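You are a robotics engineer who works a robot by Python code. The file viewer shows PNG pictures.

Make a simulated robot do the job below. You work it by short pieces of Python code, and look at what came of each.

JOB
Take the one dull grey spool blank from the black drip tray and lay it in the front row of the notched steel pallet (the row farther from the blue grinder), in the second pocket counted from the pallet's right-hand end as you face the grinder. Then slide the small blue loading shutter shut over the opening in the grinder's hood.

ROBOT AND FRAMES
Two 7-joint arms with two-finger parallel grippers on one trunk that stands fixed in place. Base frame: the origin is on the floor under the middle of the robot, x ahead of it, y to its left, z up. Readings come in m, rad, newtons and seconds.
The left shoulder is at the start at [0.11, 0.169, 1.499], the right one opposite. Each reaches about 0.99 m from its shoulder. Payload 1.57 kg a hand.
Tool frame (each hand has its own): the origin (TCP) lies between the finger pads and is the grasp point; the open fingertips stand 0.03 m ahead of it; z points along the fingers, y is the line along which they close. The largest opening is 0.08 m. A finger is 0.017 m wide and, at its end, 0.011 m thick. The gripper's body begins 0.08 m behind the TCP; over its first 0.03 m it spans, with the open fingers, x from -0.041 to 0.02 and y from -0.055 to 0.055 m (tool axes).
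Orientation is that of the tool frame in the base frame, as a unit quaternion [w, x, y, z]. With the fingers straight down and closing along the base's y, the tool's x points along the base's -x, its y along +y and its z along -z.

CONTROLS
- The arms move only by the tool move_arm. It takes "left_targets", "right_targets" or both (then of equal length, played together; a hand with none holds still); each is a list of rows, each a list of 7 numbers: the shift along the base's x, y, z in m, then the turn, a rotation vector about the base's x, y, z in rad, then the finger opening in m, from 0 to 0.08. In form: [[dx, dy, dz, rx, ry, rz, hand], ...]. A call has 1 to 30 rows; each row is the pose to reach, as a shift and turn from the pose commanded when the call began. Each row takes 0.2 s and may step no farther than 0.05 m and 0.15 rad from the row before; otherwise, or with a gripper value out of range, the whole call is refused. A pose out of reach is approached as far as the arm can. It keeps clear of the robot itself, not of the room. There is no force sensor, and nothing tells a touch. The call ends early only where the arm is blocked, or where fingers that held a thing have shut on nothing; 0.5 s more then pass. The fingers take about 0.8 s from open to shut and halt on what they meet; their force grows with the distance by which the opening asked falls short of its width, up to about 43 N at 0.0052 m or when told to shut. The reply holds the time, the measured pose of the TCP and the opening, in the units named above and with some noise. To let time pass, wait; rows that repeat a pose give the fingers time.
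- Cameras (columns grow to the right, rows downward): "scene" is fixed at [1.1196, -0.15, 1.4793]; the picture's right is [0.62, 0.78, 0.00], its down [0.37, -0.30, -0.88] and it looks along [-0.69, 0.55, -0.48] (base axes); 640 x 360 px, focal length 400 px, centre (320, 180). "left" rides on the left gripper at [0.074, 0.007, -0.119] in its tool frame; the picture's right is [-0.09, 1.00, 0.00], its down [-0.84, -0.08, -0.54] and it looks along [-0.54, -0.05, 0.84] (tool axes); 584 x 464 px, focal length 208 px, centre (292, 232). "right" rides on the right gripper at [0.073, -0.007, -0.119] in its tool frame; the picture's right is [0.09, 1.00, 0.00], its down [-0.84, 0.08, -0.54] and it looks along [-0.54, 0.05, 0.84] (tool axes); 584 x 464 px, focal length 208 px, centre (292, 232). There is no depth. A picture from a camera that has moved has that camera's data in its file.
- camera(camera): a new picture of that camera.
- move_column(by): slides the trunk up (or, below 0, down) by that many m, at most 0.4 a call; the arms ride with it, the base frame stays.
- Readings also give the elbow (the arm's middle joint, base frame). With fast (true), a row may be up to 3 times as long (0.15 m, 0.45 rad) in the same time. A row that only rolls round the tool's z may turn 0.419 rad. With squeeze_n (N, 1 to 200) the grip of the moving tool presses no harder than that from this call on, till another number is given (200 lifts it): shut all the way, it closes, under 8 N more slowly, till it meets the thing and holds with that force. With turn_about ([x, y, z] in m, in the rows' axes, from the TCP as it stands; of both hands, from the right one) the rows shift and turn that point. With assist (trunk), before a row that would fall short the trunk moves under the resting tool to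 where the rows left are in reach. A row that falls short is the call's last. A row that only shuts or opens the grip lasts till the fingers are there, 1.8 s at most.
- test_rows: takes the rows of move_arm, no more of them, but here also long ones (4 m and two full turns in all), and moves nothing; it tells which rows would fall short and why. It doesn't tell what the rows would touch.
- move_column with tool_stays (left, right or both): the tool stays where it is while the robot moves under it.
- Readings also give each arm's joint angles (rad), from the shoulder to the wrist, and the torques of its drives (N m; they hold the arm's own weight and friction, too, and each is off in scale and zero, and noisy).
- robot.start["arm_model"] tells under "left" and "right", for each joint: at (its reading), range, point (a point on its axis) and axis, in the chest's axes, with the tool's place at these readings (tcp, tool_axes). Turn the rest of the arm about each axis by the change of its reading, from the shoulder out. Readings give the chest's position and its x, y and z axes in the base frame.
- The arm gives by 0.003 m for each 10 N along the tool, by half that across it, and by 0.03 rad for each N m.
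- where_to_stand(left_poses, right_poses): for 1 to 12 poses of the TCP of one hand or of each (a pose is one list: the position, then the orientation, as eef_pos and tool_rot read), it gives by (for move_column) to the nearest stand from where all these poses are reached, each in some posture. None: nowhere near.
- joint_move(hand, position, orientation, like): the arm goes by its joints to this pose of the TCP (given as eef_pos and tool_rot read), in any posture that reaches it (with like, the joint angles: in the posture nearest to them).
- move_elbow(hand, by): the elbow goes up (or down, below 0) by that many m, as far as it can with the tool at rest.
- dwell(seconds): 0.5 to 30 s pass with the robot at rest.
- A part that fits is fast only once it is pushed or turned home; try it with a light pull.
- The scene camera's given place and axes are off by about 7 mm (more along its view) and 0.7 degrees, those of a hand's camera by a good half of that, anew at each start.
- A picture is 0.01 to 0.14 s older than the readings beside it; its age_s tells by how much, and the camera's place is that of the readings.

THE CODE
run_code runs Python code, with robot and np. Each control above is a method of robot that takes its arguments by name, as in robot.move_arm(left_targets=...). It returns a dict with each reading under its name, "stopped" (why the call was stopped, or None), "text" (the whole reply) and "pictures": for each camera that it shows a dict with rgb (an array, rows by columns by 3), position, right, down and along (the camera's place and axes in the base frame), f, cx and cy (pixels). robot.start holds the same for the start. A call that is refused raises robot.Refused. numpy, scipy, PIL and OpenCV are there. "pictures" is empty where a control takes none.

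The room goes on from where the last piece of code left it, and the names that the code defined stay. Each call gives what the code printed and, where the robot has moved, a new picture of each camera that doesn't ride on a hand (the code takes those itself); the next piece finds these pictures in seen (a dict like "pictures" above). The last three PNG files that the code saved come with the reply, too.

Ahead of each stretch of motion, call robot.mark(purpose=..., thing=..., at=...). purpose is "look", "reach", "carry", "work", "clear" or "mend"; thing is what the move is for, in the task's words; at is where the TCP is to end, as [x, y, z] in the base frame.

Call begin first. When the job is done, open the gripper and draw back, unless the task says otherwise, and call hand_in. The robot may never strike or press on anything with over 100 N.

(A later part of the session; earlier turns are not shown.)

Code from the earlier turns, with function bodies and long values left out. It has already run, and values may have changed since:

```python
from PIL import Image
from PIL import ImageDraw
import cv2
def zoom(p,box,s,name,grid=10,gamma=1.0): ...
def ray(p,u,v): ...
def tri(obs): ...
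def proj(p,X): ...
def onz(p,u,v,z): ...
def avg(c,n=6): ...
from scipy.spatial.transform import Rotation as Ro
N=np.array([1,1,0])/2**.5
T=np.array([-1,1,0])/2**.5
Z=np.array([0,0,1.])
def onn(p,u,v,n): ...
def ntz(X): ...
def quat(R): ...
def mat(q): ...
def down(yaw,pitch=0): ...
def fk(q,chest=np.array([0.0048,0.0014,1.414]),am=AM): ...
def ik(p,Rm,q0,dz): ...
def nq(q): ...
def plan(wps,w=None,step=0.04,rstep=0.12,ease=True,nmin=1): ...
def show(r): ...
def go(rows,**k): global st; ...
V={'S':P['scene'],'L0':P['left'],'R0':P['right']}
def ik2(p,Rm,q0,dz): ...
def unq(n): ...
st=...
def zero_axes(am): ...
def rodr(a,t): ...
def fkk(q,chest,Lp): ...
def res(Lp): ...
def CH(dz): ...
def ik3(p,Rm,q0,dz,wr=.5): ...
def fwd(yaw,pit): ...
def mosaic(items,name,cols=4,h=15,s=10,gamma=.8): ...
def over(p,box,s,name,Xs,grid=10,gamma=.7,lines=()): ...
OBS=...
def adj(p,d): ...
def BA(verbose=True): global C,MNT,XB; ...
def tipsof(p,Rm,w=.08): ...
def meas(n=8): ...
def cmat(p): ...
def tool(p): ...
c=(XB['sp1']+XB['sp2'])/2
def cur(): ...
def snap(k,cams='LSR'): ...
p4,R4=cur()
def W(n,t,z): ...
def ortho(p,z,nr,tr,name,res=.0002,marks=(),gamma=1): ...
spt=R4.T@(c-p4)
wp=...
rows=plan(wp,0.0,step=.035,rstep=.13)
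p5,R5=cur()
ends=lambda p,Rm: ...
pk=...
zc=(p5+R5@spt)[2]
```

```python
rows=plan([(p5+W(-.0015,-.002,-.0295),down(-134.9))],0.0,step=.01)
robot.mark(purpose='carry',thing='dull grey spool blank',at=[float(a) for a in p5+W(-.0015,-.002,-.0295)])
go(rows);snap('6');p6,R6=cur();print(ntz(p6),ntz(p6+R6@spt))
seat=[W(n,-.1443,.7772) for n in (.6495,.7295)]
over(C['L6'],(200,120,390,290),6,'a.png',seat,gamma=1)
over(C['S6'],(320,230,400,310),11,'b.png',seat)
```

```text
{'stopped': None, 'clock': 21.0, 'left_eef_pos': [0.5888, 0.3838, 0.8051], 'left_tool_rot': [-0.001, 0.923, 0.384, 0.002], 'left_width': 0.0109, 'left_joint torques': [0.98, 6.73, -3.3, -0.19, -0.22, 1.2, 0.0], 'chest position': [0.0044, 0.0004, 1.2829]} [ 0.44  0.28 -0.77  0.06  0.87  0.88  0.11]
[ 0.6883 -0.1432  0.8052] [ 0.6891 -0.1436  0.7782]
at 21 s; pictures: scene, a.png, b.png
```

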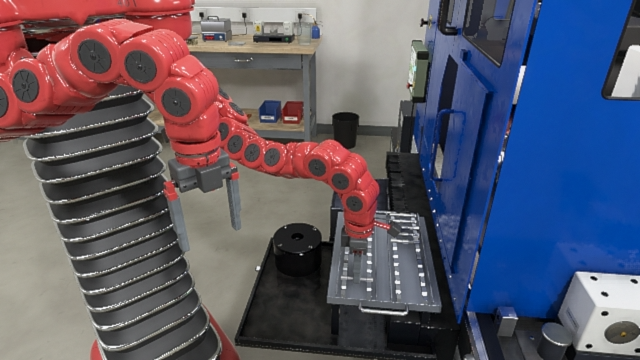

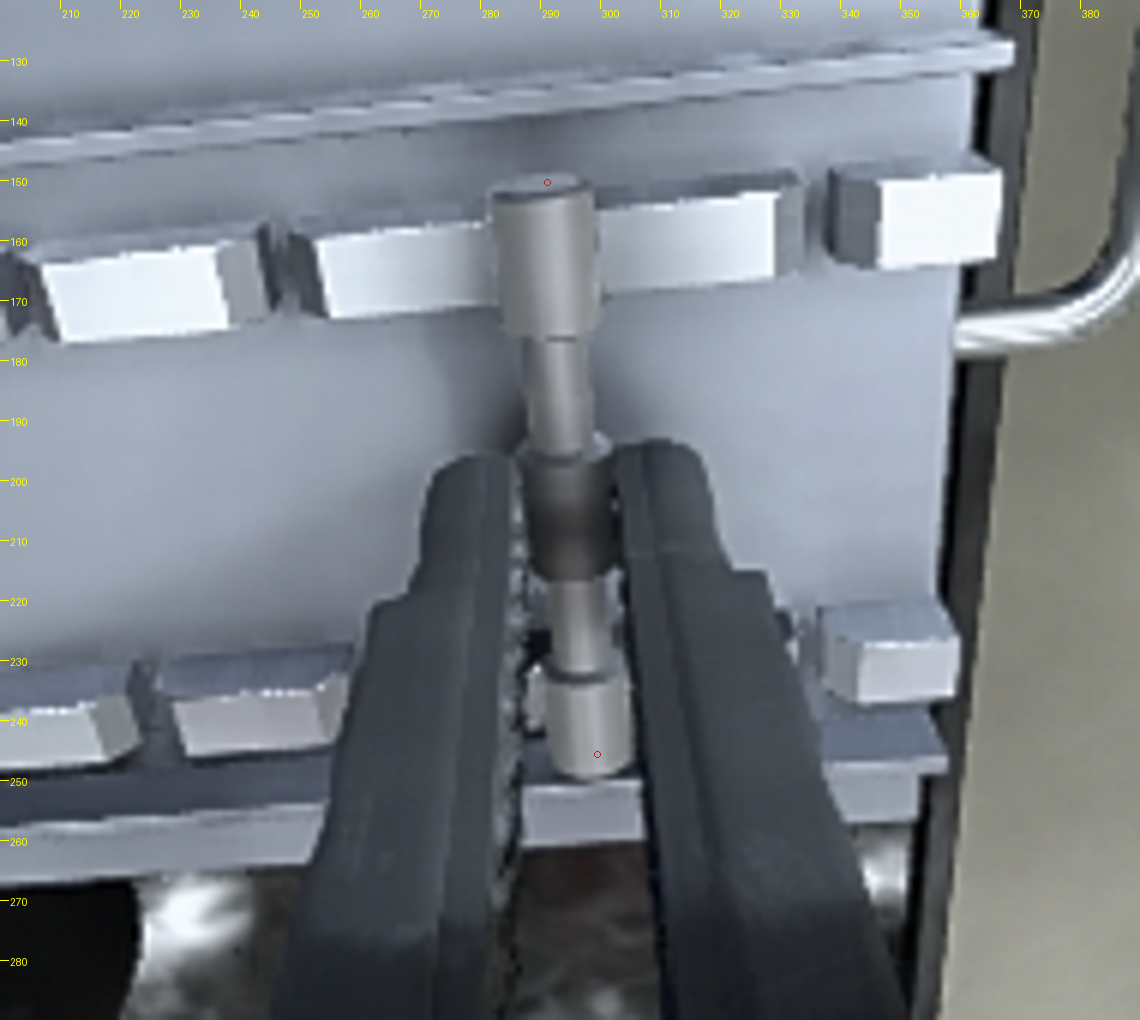

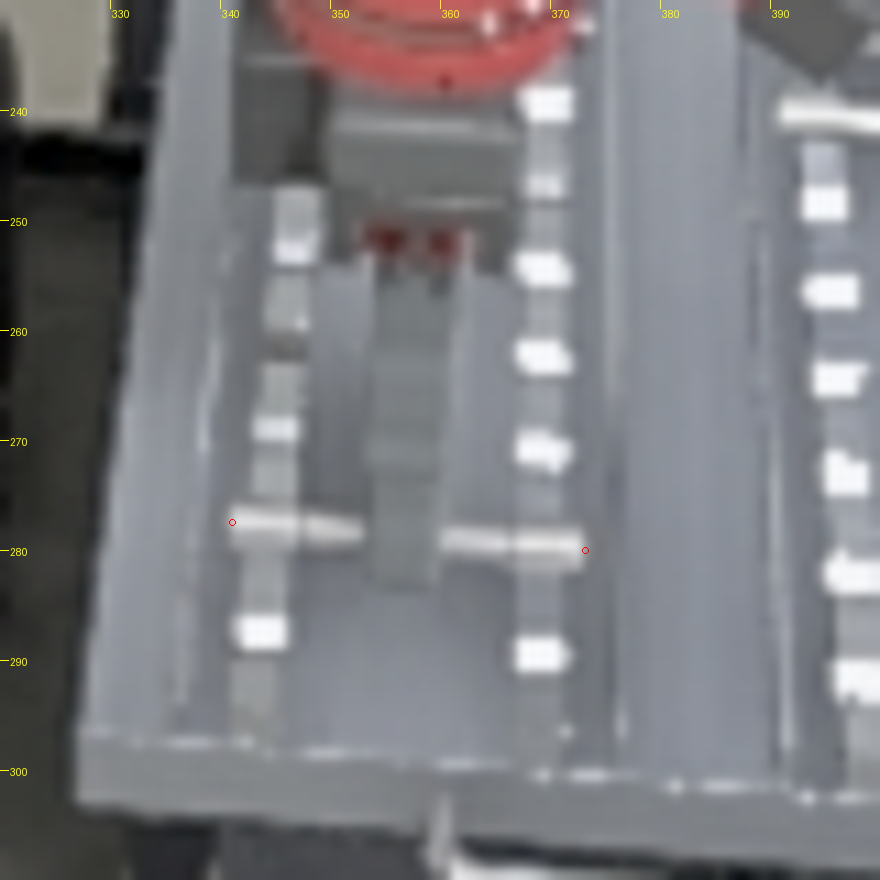

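```python
x,e=tri([(C['L0'],445,170.3),(C['R0'],462,220),(C['R1'],501,249),(C['L1'],488.5,190.5),(C['S'],451,272)]);print('corner',ntz(x),e);ns=x@N
def ont(p,u,v,t):
    o,d=ray(p,u,v);return o+d*(t-o@T)/(d@T)
for k,(u,v,n) in {'h top foot':(453,110.7,ns),'h bot foot':(442,180,ns),'sh top right':(486.5,93,ns),'sh top left':(459,60,ns),'sh left edge':(450,115,ns),'sh bot right':(451,272,ns),'open top left':(449.5,54.5,.911),'open bot l':(431.5,175,.911),'block':(463,55,ns)}.items():
    x=onn(C['S'],u,v,n);print(k,ntz(x))
th=onn(C['S'],453,110.7,ns)@T
for uv in [(439.5,120),(435.5,145),(431.5,174)]: print(ntz(ont(C['S'],*uv,th)))
q6=np.array(st['left_joint angles'])
for dz in (-.05,.03):
 for yaw,pit in ((45,55),(45,68),(55,68),(45,80)):
    q=q6;print(dz,yaw,pit)
    for p,Rm in [(W(.689,-.144,.805+dz+.13),fwd(45,0)),(W(.72,-.06,1.03),fwd(45,pit/2)),(W(.77,.02,1.12),fwd(yaw,pit)),(W(.84,.02,1.09),fwd(yaw,pit)),(W(.84,.13,1.09),fwd(yaw,pit)),(W(.84,.24,1.09),fwd(yaw,pit)),(W(.74,.24,1.12),fwd(yaw,pit))]:
        q,e,pp=ik3(np.array(p),Rm,q,dz);print('  ',ntz(p),nq(q),round(e,2),pp[9])
```

```text
corner [ 0.9097 -0.1621  0.8477] [0.0027, 0.0035, 0.002, 0.0041, 0.0092]
h top foot [0.9097 0.1115 1.1354]
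h bot foot [0.9097 0.1023 0.9372]
sh top right [ 0.9097 -0.1362  1.2562]
sh top left [0.9097 0.1394 1.2568]
sh left edge [0.9097 0.1375 1.1145]
sh bot right [ 0.9097 -0.149   0.8264]
open top left [0.911  0.2746 1.2423]
open bot l [0.911  0.2651 0.8657]
block [0.9097 0.1059 1.2758]
[0.8796 0.1115 1.109 ]
[0.8793 0.1115 1.0379]
[0.8806 0.1115 0.9495]
-0.05 45 55
   [ 0.689 -0.144  0.885] [ 0.45  0.29 -0.78  0.03  0.88  0.88  0.12] 0.01 [0.4114 0.303  1.1445]
   [ 0.72 -0.06  1.03] [ 0.31  0.15 -0.8   0.66  0.72  0.91 -0.1 ] 0.01 [0.3945 0.2265 1.165 ]
   [0.77 0.02 1.12] [ 0.33  0.09 -0.76  0.83  0.82  0.77 -0.19] 0.01 [0.3673 0.2503 1.1567]
   [0.84 0.02 1.09] [ 0.43  0.13 -0.74  0.57  0.87  0.66 -0.12] 0.01 [0.3681 0.3041 1.1413]
   [0.84 0.13 1.09] [ 0.55  0.14 -0.78  0.53  0.93  0.69 -0.19] 0.01 [0.3243 0.3687 1.1462]
   [0.84 0.24 1.09] [ 0.7   0.2  -0.82  0.37  0.99  0.68 -0.22] 0.02 [0.2572 0.44   1.1565]
   [0.74 0.24 1.12] [ 0.61  0.1  -0.86  0.78  0.93  0.9  -0.31] 0.02 [0.2711 0.3893 1.1673]
-0.05 45 68
   [ 0.689 -0.144  0.885] [ 0.45  0.29 -0.78  0.03  0.88  0.88  0.12] 0.01 [0.4114 0.303  1.1445]
   [ 0.72 -0.06  1.03] [ 0.28  0.09 -0.77  0.73  0.73  0.85 -0.11] 0.01 [0.3837 0.2068 1.1493]
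   [0.77 0.02 1.12] [ 0.32 -0.03 -0.74  0.87  0.9   0.62 -0.21] 0.02 [0.3421 0.2267 1.1166]
   [0.84 0.02 1.09] [ 0.42  0.02 -0.74  0.59  0.92  0.5  -0.17] 0.01 [0.3513 0.2771 1.107 ]
   [0.84 0.13 1.09] [ 0.56  0.02 -0.81  0.56  0.99  0.55 -0.25] 0.02 [0.3146 0.3409 1.1147]
   [0.84 0.24 1.09] [ 0.78  0.04 -1.01  0.32  1.    0.54 -0.32] 0.09 [0.2555 0.4091 1.1414]
   [0.74 0.24 1.12] [ 0.63 -0.02 -0.93  0.8   1.    0.8  -0.36] 0.04 [0.2651 0.363  1.1415]
-0.05 55 68
   [ 0.689 -0.144  0.885] [ 0.45  0.29 -0.78  0.03  0.88  0.88  0.12] 0.01 [0.4114 0.303  1.1445]
   [ 0.72 -0.06  1.03] [ 0.28  0.09 -0.77  0.73  0.73  0.85 -0.11] 0.01 [0.3837 0.2068 1.1493]
   [0.77 0.02 1.12] [ 0.28 -0.01 -0.69  0.83  0.82  0.56 -0.11] 0.01 [0.351  0.2092 1.1111]
   [0.84 0.02 1.09] [ 0.38  0.05 -0.67  0.57  0.83  0.46 -0.05] 0.01 [0.3634 0.2622 1.1027]
   [0.84 0.13 1.09] [ 0.5   0.03 -0.74  0.57  0.92  0.49 -0.16] 0.01 [0.3302 0.3209 1.1078]
   [0.84 0.24 1.09] [ 0.65  0.07 -0.8   0.46  0.99  0.51 -0.23] 0.02 [0.2806 0.3905 1.118 ]
   [0.74 0.24 1.12] [ 0.56 -0.03 -0.82  0.85  0.98  0.72 -0.3 ] 0.02 [0.2827 0.3388 1.1268]
-0.05 45 80
   [ 0.689 -0.144  0.885] [ 0.45  0.29 -0.78  0.03  0.88  0.88  0.12] 0.01 [0.4114 0.303  1.1445]
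   [ 0.72 -0.06  1.03] [ 0.25  0.04 -0.75  0.78  0.75  0.79 -0.12] 0.01 [0.3711 0.1911 1.1335]
   [0.77 0.02 1.12] [ 0.34 -0.13 -0.72  0.83  1.    0.46 -0.24] 0.04 [0.3186 0.212  1.0818]
   [0.84 0.02 1.09] [ 0.47 -0.08 -0.86  0.53  1.    0.32 -0.27] 0.27 [0.3419 0.2558 1.0933]
   [0.84 0.13 1.09] [ 0.61 -0.08 -1.02  0.48  1.    0.42 -0.35] 2.39 [0.3207 0.3158 1.1234]
   [0.84 0.24 1.09] [ 0.74 -0.01 -1.02  0.37  1.    0.47 -0.33] 4.68 [0.2764 0.3849 1.1345]
   [0.74 0.24 1.12] [ 0.61 -0.06 -1.02  0.84  1.    0.74 -0.39] 3.82 [0.2786 0.3388 1.1463]
0.03 45 55
   [ 0.689 -0.144  0.965] [ 0.45  0.29 -0.78  0.03  0.88  0.88  0.12] 0.01 [0.4114 0.303  1.2245]
   [ 0.72 -0.06  1.03] [ 0.33  0.04 -0.75  0.59  0.78  0.81 -0.08] 0.01 [0.3729 0.225  1.1931]
   [0.77 0.02 1.12] [ 0.36 -0.04 -0.74  0.76  0.88  0.65 -0.18] 0.01 [0.3423 0.2398 1.1848]
   [0.84 0.02 1.09] [ 0.47  0.04 -0.74  0.47  0.89  0.53 -0.13] 0.01 [0.3508 0.2958 1.1796]
   [0.84 0.13 1.09] [ 0.6   0.05 -0.79  0.43  0.95  0.56 -0.21] 0.01 [0.3107 0.3575 1.1859]
   [0.84 0.24 1.09] [ 0.75  0.12 -0.82  0.25  1.    0.55 -0.25] 0.02 [0.2465 0.4296 1.1983]
   [0.74 0.24 1.12] [ 0.65 -0.02 -0.85  0.7   0.98  0.79 -0.33] 0.02 [0.2608 0.3702 1.1994]
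0.03 45 68
   [ 0.689 -0.144  0.965] [ 0.45  0.29 -0.78  0.03  0.88  0.88  0.12] 0.01 [0.4114 0.303  1.2245]
   [ 0.72 -0.06  1.03] [ 0.31 -0.02 -0.73  0.65  0.79  0.74 -0.09] 0.01 [0.3594 0.2058 1.1783]
   [0.77 0.02 1.12] [ 0.37 -0.14 -0.73  0.75  0.97  0.49 -0.22] 0.02 [0.3176 0.2165 1.1522]
   [0.84 0.02 1.09] [ 0.48 -0.05 -0.73  0.46  0.96  0.36 -0.19] 0.02 [0.334  0.2718 1.1497]
   [0.84 0.13 1.09] [ 0.68 -0.11 -0.97  0.35  1.    0.41 -0.35] 0.09 [0.3054 0.3306 1.1781]
   [0.84 0.24 1.09] [ 0.85 -0.04 -1.02  0.15  1.    0.42 -0.35] 1.47 [0.2463 0.4038 1.193 ]
   [0.74 0.24 1.12] [ 0.69 -0.13 -1.02  0.68  1.    0.7  -0.42] 1.4 [0.2652 0.3465 1.2003]
0.03 55 68
   [ 0.689 -0.144  0.965] [ 0.45  0.29 -0.78  0.03  0.88  0.88  0.12] 0.01 [0.4114 0.303  1.2245]
   [ 0.72 -0.06  1.03] [ 0.31 -0.02 -0.73  0.65  0.79  0.74 -0.09] 0.01 [0.3594 0.2058 1.1783]
   [0.77 0.02 1.12] [ 0.32 -0.12 -0.66  0.72  0.86  0.43 -0.09] 0.01 [0.3238 0.2023 1.1453]
   [0.84 0.02 1.09] [ 0.42 -0.02 -0.66  0.44  0.83  0.33 -0.02] 0.01 [0.3446 0.2585 1.1446]
   [0.84 0.13 1.09] [ 0.55 -0.04 -0.73  0.44  0.96  0.36 -0.18] 0.02 [0.3141 0.3131 1.1506]
   [0.84 0.24 1.09] [ 0.76 -0.04 -0.91  0.26  1.    0.36 -0.3 ] 0.07 [0.2684 0.3815 1.1747]
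   [0.74 0.24 1.12] [ 0.64 -0.16 -0.99  0.71  1.    0.59 -0.38] 0.1 [0.2805 0.3188 1.1886]
0.03 45 80
   [ 0.689 -0.144  0.965] [ 0.45  0.29 -0.78  0.03  0.88  0.88  0.12] 0.01 [0.4114 0.303  1.2245]
   [ 0.72 -0.06  1.03] [ 0.29 -0.07 -0.71  0.69  0.81  0.68 -0.09] 0.01 [0.3454 0.1901 1.1646]
   [0.77 0.02 1.12] [ 0.21 -0.2   0.37  0.69  1.    0.36  0.23] 1.36 [0.1946 0.3057 1.0875]
   [0.84 0.02 1.09] [ 0.09 -0.11  0.69  0.39  1.    0.26  0.38] 0.6 [0.2276 0.3605 1.1187]
   [0.84 0.13 1.09] [ 0.03 -0.24  1.02  0.18  1.    0.1   0.54] 0.39 [0.1716 0.4038 1.1617]
   [0.84 0.24 1.09] [ 0.3   0.03  0.61  0.22  0.55 -0.18  0.75] 0.01 [0.1506 0.4245 1.1277]
   [0.74 0.24 1.12] [ 0.66 -0.14 -0.4   0.64  0.21 -0.56  0.71] 0.0 [0.1935 0.3355 1.098 ]
at 21 s; pictures: none, as the robot has not moved
```

```python
wp=[(W(.689,-.1435,.845),fwd(45,2)),(W(.705,-.09,.95),fwd(46,28)),(W(.745,.04,1.07),fwd(50,68))]
rows=plan(wp,(0.032,0.04),step=.04,rstep=.12)
print(len(rows),robot.test_rows(left_targets=rows)['text'])
for r in rows: print(ntz(p6+r[:3]))
for zz in (1.03,1.08):
  r2=plan(wp+[(W(.85,.07,zz),fwd(50,68)),(W(.85,.075,zz),fwd(50,68)),(W(.85,.15,zz),fwd(50,68)),(W(.85,.26,zz),fwd(50,68)),(W(.845,.26,zz),fwd(50,68)),(W(.74,.25,zz+.03),fwd(50,68))],.04,step=.06,rstep=.18)
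  print(len(r2),robot.test_rows(left_targets=r2)['text'])
```

```text
12 every row is in reach
[ 0.6885 -0.1439  0.8249]
[ 0.6898 -0.1415  0.8613]
[ 0.6928 -0.132   0.8917]
[ 0.6971 -0.1172  0.9175]
[ 0.7024 -0.0988  0.9403]
[ 0.7083 -0.0789  0.9617]
[ 0.7145 -0.0582  0.9823]
[ 0.721  -0.037   1.0024]
[ 0.7277 -0.0153  1.022 ]
[0.7345 0.0067 1.0413]
[0.7415 0.0289 1.0605]
[0.745 0.04  1.07 ]
16 left hand would fall short: row 7, 8 (row 7: joint 3, 4 at its end (1 is at the shoulder); short by 0.041 m and 0.175 rad; another posture of the arm reaches the last pose; with assist the robot looks for a place from which the rows are in reach)
15 left hand would fall short: row 6, 7 (row 6: joint 3, 4 at its end (1 is at the shoulder); short by 0.016 m and 0.052 rad; another posture of the arm reaches the last pose; with assist the robot looks for a place from which the rows are in reach)
at 21 s; pictures: scene
```

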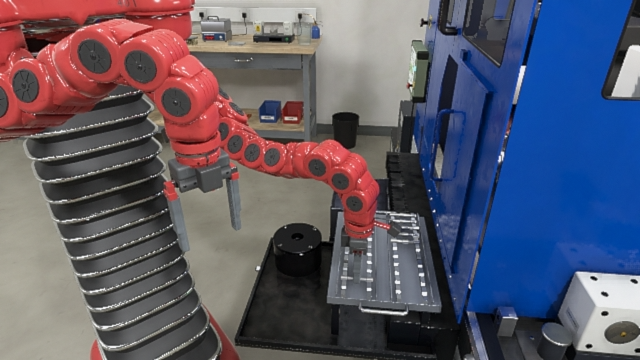

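```python
wp=[(W(.689,-.1435,.845),fwd(45,2)),(W(.712,-.085,.945),fwd(46,28)),(W(.765,.05,1.055),fwd(50,68))]
rows=plan(wp,(0.036,0.044),step=.04,rstep=.12)
t=robot.test_rows(left_targets=rows)['text'];print(t)
if 'every row' in t:
    robot.mark(purpose='clear',thing='dull grey spool blank',at=[float(a) for a in wp[0][0]])
    go([[0,0,0,0,0,0,.036]])
    robot.mark(purpose='reach',thing='small blue loading shutter',at=[float(a) for a in W(.85,.07,1.05)])
    go(rows);snap('7');p7,R7=cur();print(ntz(p7))
    zoom(V['L7'],(0,0,584,464),2,'a.png',50,gamma=.8)
    over(C['S7'],(320,200,450,320),8,'b.png',seat)
    over(C['R7'],(400,60,584,240),6,'c.png',seat)
```

```text
every row is in reach
{'stopped': None, 'clock': 22.5, 'left_eef_pos': [0.5881, 0.3842, 0.8043], 'left_tool_rot': [-0.002, 0.923, 0.384, 0.001], 'left_width': 0.0358, 'left_joint torques': [-0.32, 9.72, -4.91, 2.51, 0.01, 0.13, 0.01], 'chest position': [0.0036, 0.0008, 1.2838]} [ 0.44  0.28 -0.77  0.06  0.87  0.88  0.11]
{'stopped': None, 'clock': 25.5, 'left_eef_pos': [0.5055, 0.5748, 1.0538], 'left_tool_rot': [-0.238, 0.751, 0.353, 0.504], 'left_width': 0.0446, 'left_joint torques': [-0.17, 8.8, -1.41, 1.0, 0.96, -0.6, -0.02], 'chest position': [0.0028, 0.0013, 1.2846]} [ 0.31 -0.01 -0.82  0.9   0.85  0.6  -0.21]
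[0.7636 0.0496 1.0548]
at 26 s; pictures: scene, a.png, b.png, c.png
```

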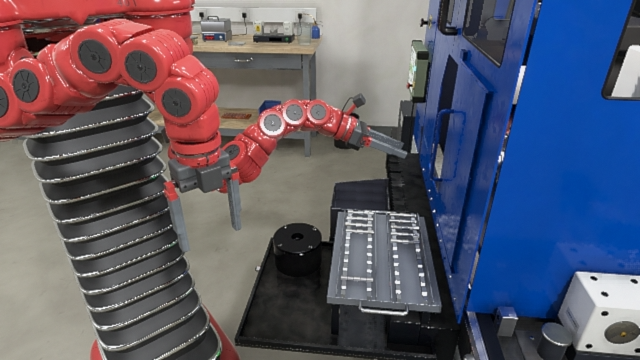

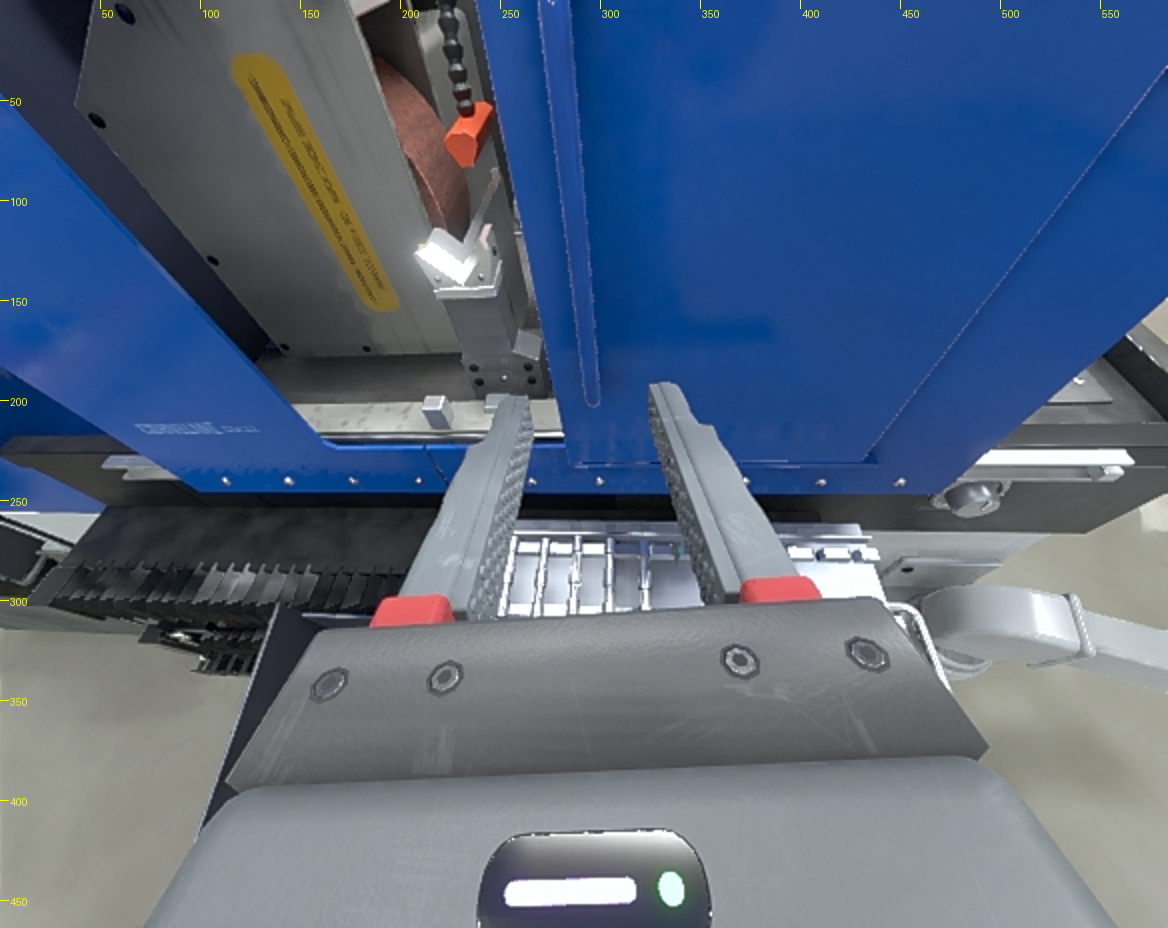

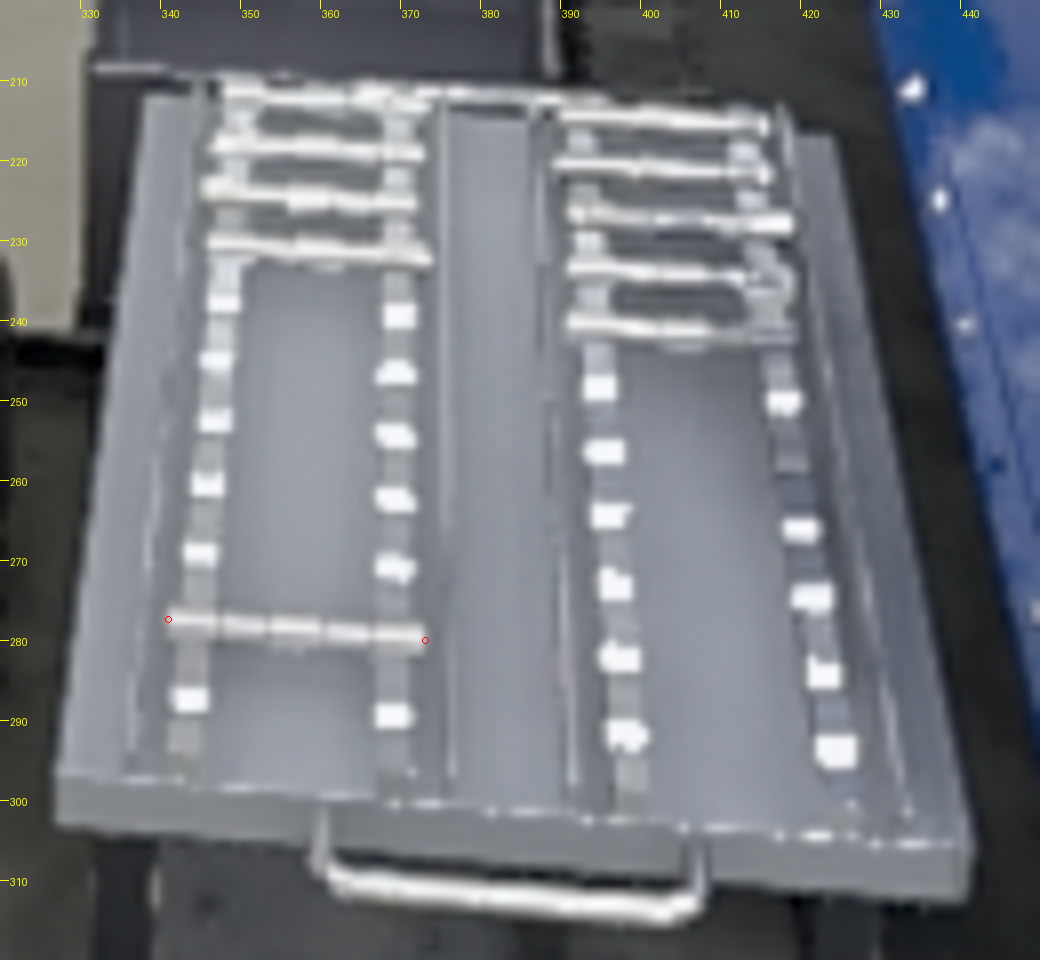

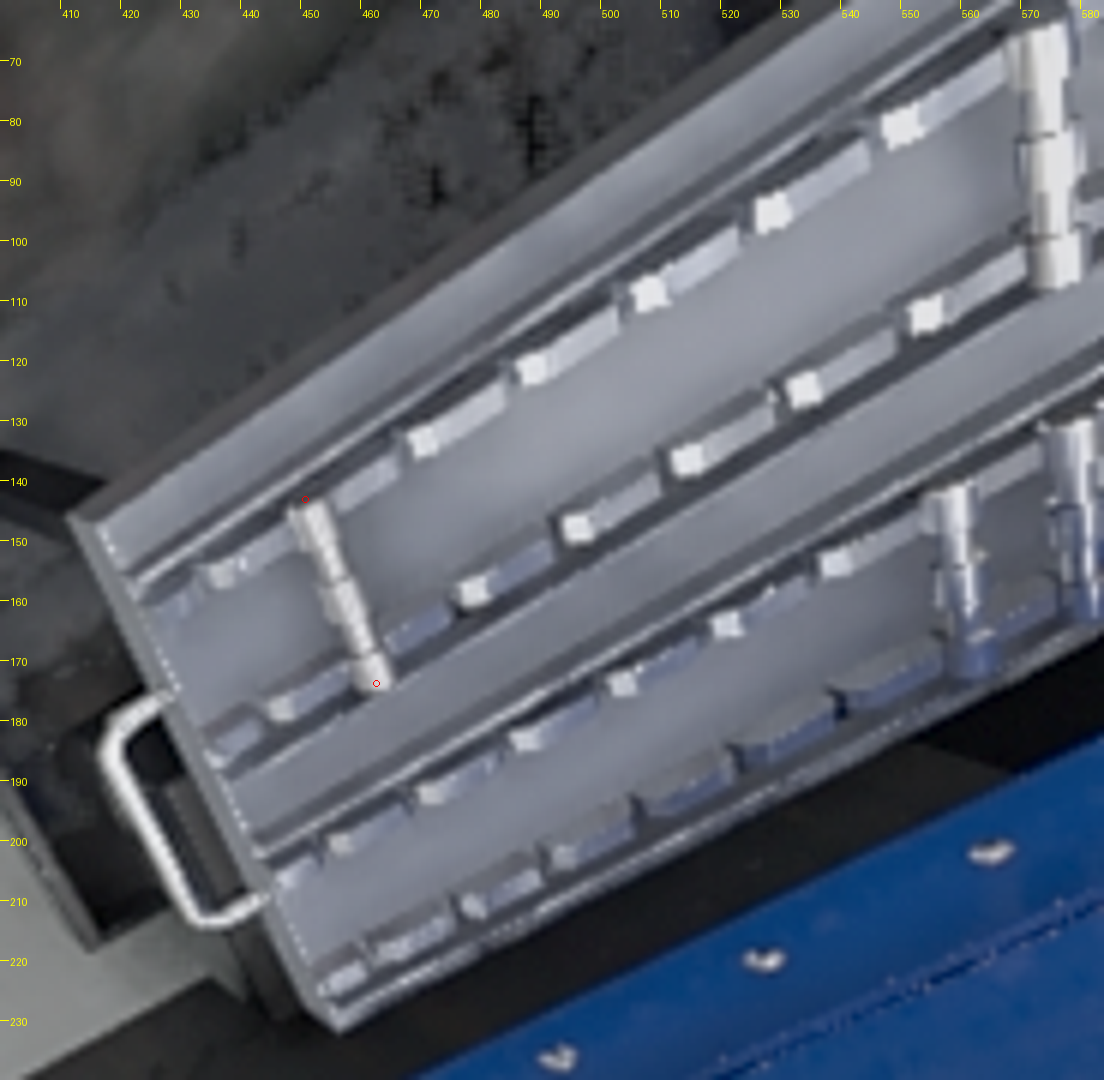

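```python
def vline(obs):
    A=[];b=[]
    for p,u,v in obs:
        o,d=ray(p,u,v);n=np.array([-d[1],d[0]]);n/=np.linalg.norm(n);A.append(n);b.append(n@o[:2])
    x=np.linalg.lstsq(np.array(A),np.array(b),rcond=None)[0];return ntz(np.r_[x,0])[:2],np.array(A)@x-b
L7=C['L7'];Sx=C['S']
print('bar',vline([(L7,279,15),(L7,288,110),(L7,295.3,190),(Sx,439.5,120),(Sx,435.5,145),(Sx,431.5,174)]))
print('left edge',vline([(L7,238.5,2),(L7,279,200),(Sx,458,66),(Sx,450,115),(Sx,444,150)]))
print('right edge',vline([(L7,583,33),(L7,434,229),(Sx,486,95),(Sx,451.5,265)]))
print('open left',vline([(L7,1,47),(L7,160,218),(Sx,449.5,55),(Sx,440,105)]),ntz(onn(L7,1,47,.911)),ntz(onn(L7,160,218,.911)))
for k in range(1,7): print(proj(L7,XB[f'scr{k}']))
zoom(V['L7'],(140,0,460,260),4,'a.png',20,gamma=.7)
zoom(V['S7'],(390,40,500,200),7,'b.png',10,gamma=.7)
```

```text
bar (array([0.8697, 0.0593]), array([ 0.0002,  0.0001, -0.0003, -0.0002, -0.0005,  0.0007]))
left edge (array([0.8991, 0.0901]), array([-0.0008,  0.0008, -0.0001,  0.0003, -0.0001]))
right edge (array([ 0.9016, -0.1659]), array([-0.0018,  0.0018, -0.0008,  0.0008]))
open left (array([0.9199, 0.3334]), array([ 0.001 , -0.001 ,  0.0027, -0.0026])) [0.911  0.321  1.1309] [0.911  0.3241 0.8839]
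[449.7509 240.2641]
[409.8941 239.9832]
[372.2776 240.314 ]
[335.6512 240.3352]
[299.7399 240.1112]
[266.262  240.1467]
at 26 s; pictures: a.png, b.png
```

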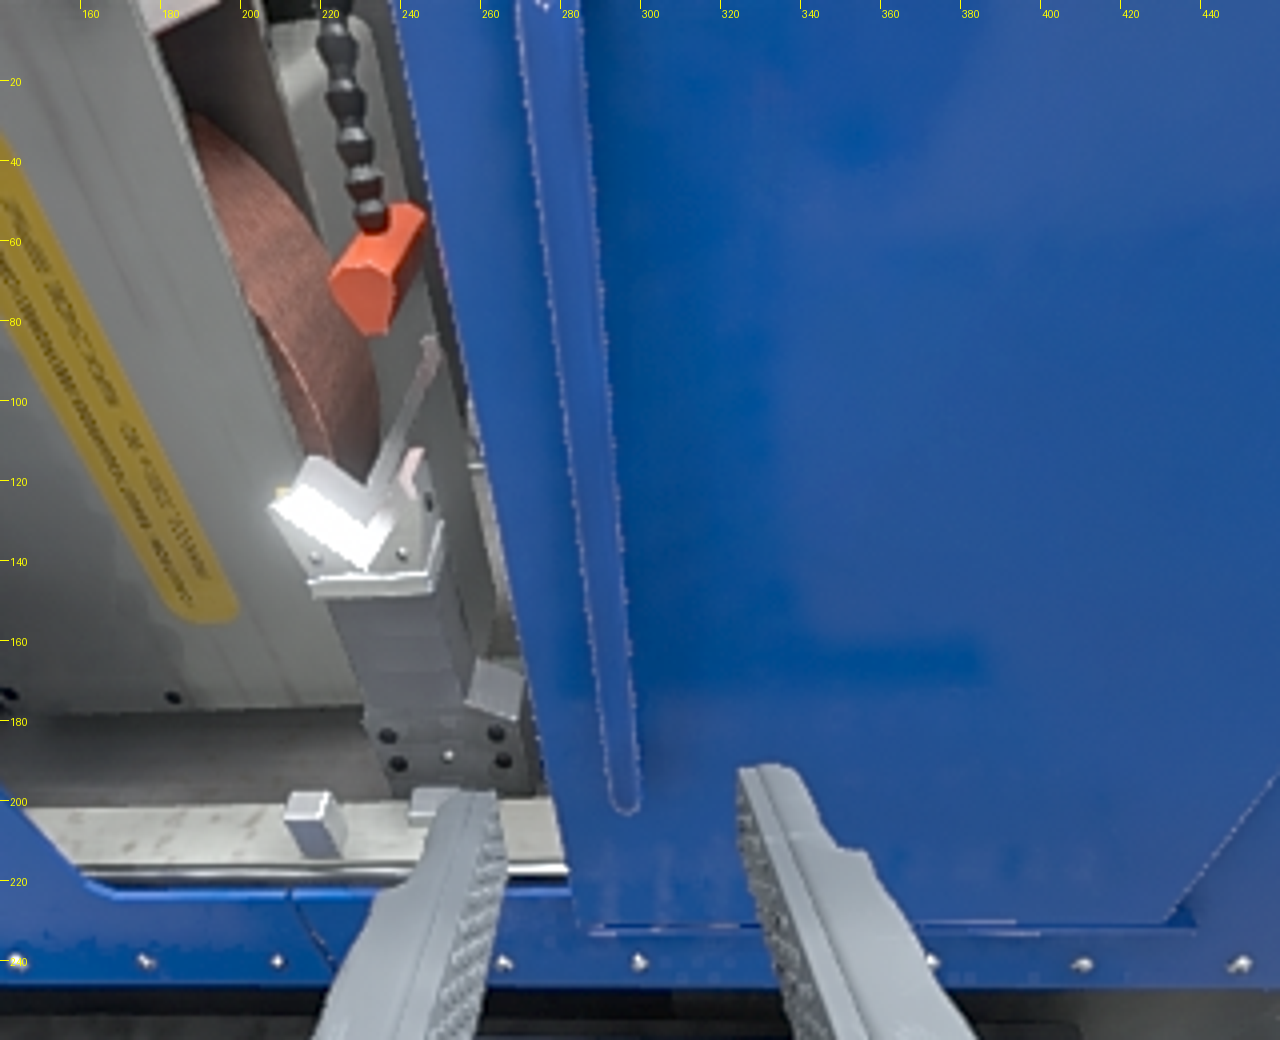

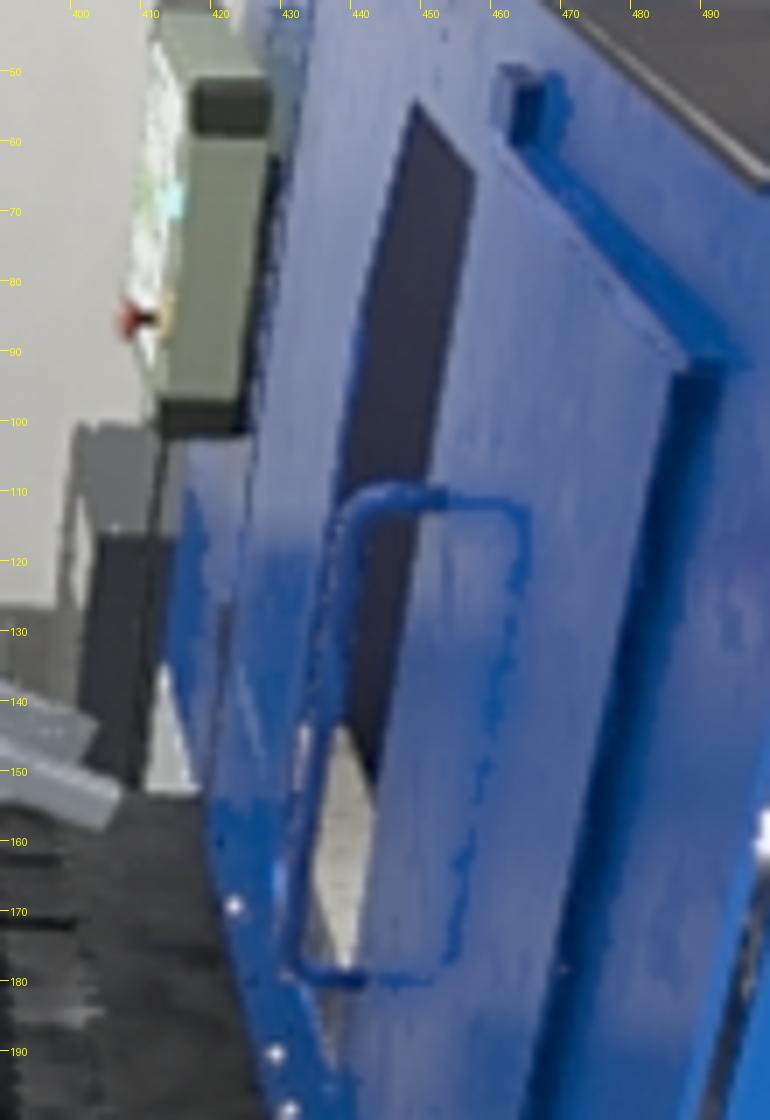

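```python
RG=fwd(50,68);G=W(.855,.0583,1.05)
rows=plan([(G,RG)],0.044,step=.025)
test=rows+[[*(np.array(rows[-1][:3])+T*d).tolist(),*rows[-1][3:]] for d in np.arange(.03,.275,.03)]
test+=[[*(np.array(test[-1][:3])-RG[:,2]*d).tolist(),*rows[-1][3:]] for d in (.03,.06,.09)]
t=robot.test_rows(left_targets=test)['text'];print(len(rows),len(test),t)
if 'every row' in t:
    robot.mark(purpose='reach',thing='small blue loading shutter',at=[float(a) for a in G])
    go(rows+[rows[-1][:6]+[0.0]],squeeze_n=22);snap('8');p8,R8=cur();print(ntz(p8))
    zoom(V['L8'],(0,0,584,464),2,'a.png',50,gamma=.8)
    zoom(V['S8'],(370,40,500,200),7,'b.png',10,gamma=.7)
```

```text
5 17 left hand would fall short: row 14, 15 (row 14: joint 3, 5 at its end (1 is at the shoulder); short by 0.03 m and 0.0 rad; another posture of the arm reaches the last pose; with assist the robot looks for a place from which the rows are in reach)
at 26 s; pictures: scene
```

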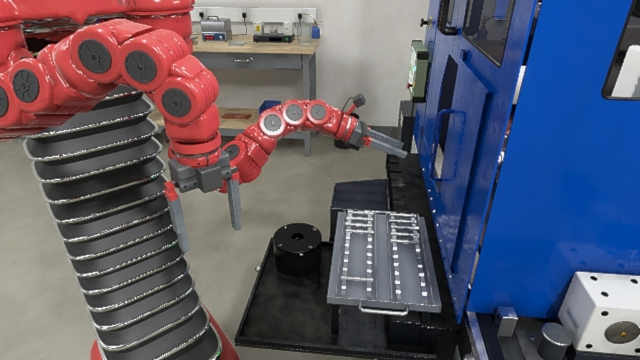

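```python
for yaw,pit,zz in ((58,68,1.06),(58,62,1.07),(55,60,1.07),(62,62,1.07),(52,60,1.08)):
    RG=fwd(yaw,pit);G=W(.855,.056,zz)
    rows=plan([(G,RG)],0.044,step=.025)
    test=rows+[[*(np.array(rows[-1][:3])+T*d).tolist(),*rows[-1][3:]] for d in np.arange(.03,.335,.03)]
    print(yaw,pit,zz,len(rows),len(test),robot.test_rows(left_targets=test)['text'])
    q=np.array(st['left_joint angles'])
    for d in (0,.12,.25): q,e,pp=ik3(G+T*d,RG,q,-.13)
    print(nq(q),e)
```

```text
58 68 1.06 5 16 left hand would fall short: row 16 (row 16: joint 3, 5 at its end (1 is at the shoulder); short by 0.014 m and 0.0 rad; another posture of the arm reaches the last pose; with assist the robot looks for a place from which the rows are in reach)
[ 0.71  0.2  -0.79  0.35  0.99  0.52 -0.18] 0.021952736877147504
58 62 1.07 5 16 left hand would fall short: row 16 (row 16: joint 3, 5 at its end (1 is at the shoulder); short by 0.015 m and 0.0 rad; another posture of the arm reaches the last pose; with assist the robot looks for a place from which the rows are in reach)
[ 0.71  0.27 -0.78  0.34  0.97  0.6  -0.14] 0.01808136803655554
55 60 1.07 5 16 left hand would fall short: row 15, 16 (row 15: joint 3, 5 at its end (1 is at the shoulder); short by 0.005 m and 0.0 rad; another posture of the arm reaches the last pose; with assist the robot looks for a place from which the rows are in reach)
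[ 0.73  0.3  -0.79  0.31  0.99  0.62 -0.15] 0.020961306903739187
62 62 1.07 5 16 every row is in reach
[ 0.69  0.27 -0.76  0.36  0.94  0.59 -0.11] 0.014498958521489812
52 60 1.08 5 16 left hand would fall short: row 15, 16 (row 15: joint 3, 5 at its end (1 is at the shoulder); short by 0.026 m and 0.0 rad; another posture of the arm reaches the last pose; with assist the robot looks for a place from which the rows are in reach)
[ 0.76  0.32 -0.83  0.28  1.    0.63 -0.16] 0.03381517652134823
at 26 s; pictures: scene
```

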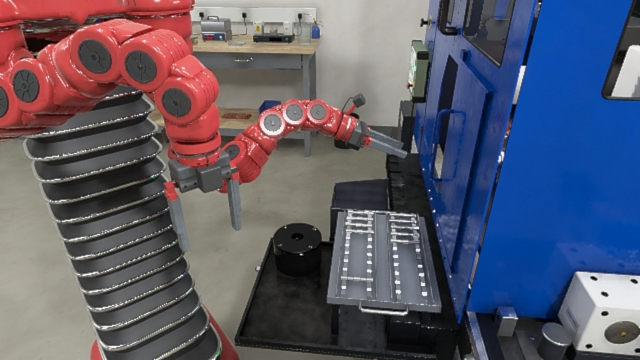

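```python
RG=fwd(58,68);G=W(.853,.0555,1.06)
rows=plan([(G,RG)],0.04,step=.025)
robot.mark(purpose='reach',thing='small blue loading shutter',at=[float(a) for a in G])
go(rows+[rows[-1][:6]+[0.0]],squeeze_n=22);snap('8');p8,R8=cur();print(ntz(p8))
zoom(V['L8'],(0,0,584,464),2,'a.png',50,gamma=.8)
zoom(V['S8'],(370,40,500,200),7,'b.png',10,gamma=.7)
```

```text
{'stopped': None, 'clock': 28.6, 'left_eef_pos': [0.5661, 0.6424, 1.059], 'left_tool_rot': [-0.274, 0.724, 0.401, 0.49], 'left_width': 0.0099, 'left_joint torques': [-0.18, 5.81, -3.54, -1.51, 0.3, 1.92, 0.0], 'chest position': [0.0031, 0.0017, 1.2835]} [ 0.42  0.12 -0.8   0.55  0.79  0.49 -0.06]
[0.8547 0.0536 1.06  ]
at 29 s; pictures: scene, a.png, b.png
```

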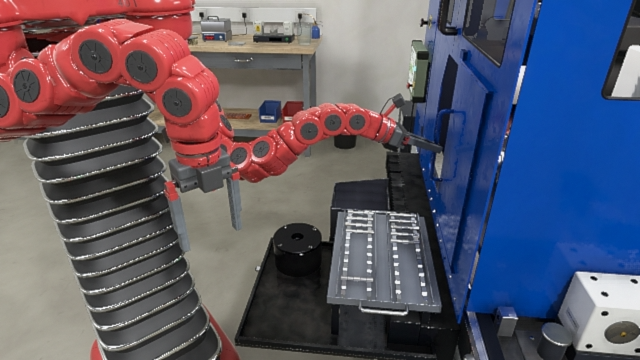

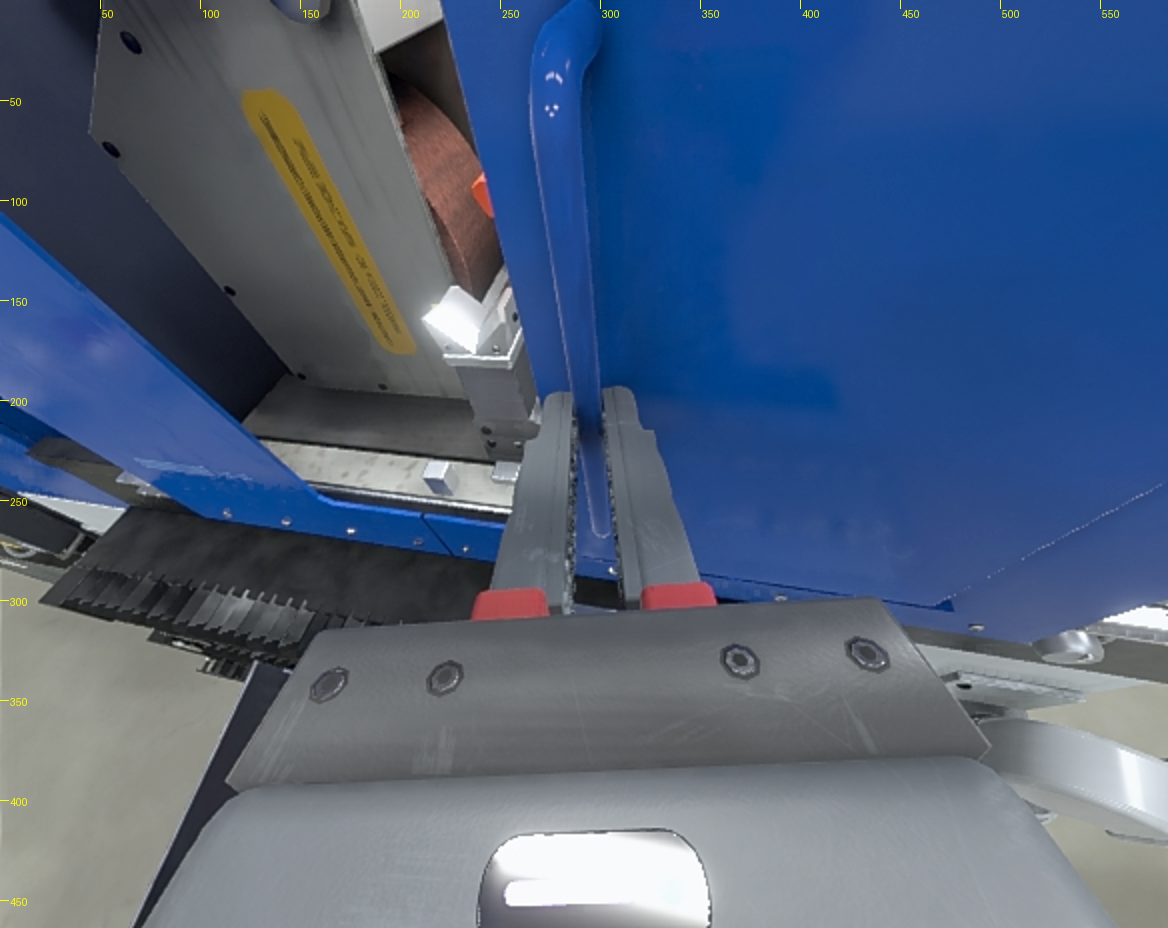

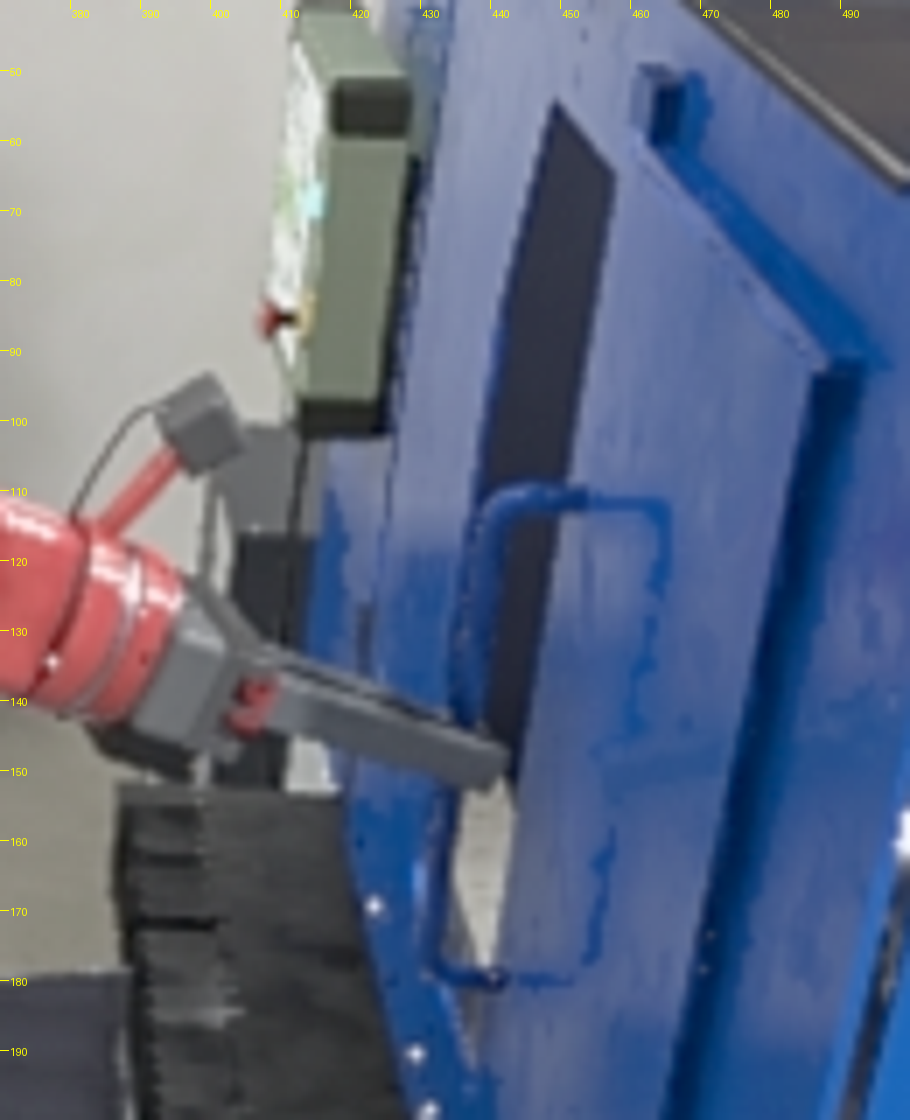

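```python
def slide(ds,w=0.0): return [[*(T*d).tolist(),0,0,0,w] for d in ds]
ds=np.cumsum([.004,.008,.013]+[.018]*9+[.014,.009,.005]);print(ds[-1])
robot.mark(purpose='work',thing='small blue loading shutter',at=[float(a) for a in G+T*.243])
go(slide(ds));snap('9','LS');p9,R9=cur();print(ntz(p9),Ro.from_matrix(R9@R8.T).as_rotvec())
zoom(V['L9'],(0,0,584,464),2,'a.png',50,gamma=.8)
zoom(V['S9'],(370,30,500,230),6,'b.png',10,gamma=.7)
```

```text
0.215
{'stopped': None, 'clock': 32.2, 'left_eef_pos': [0.4133, 0.7938, 1.0607], 'left_tool_rot': [-0.273, 0.724, 0.401, 0.49], 'left_width': 0.0099, 'left_joint torques': [1.08, 11.07, -4.76, 7.39, 0.59, -1.03, -0.05], 'chest position': [0.0034, 0.0008, 1.2785]} [ 0.69  0.16 -0.88  0.4   0.94  0.52 -0.18]
[0.8546 0.2698 1.0598] [-0.002   0.0018 -0.0017]
at 32 s; pictures: scene, a.png, b.png
```

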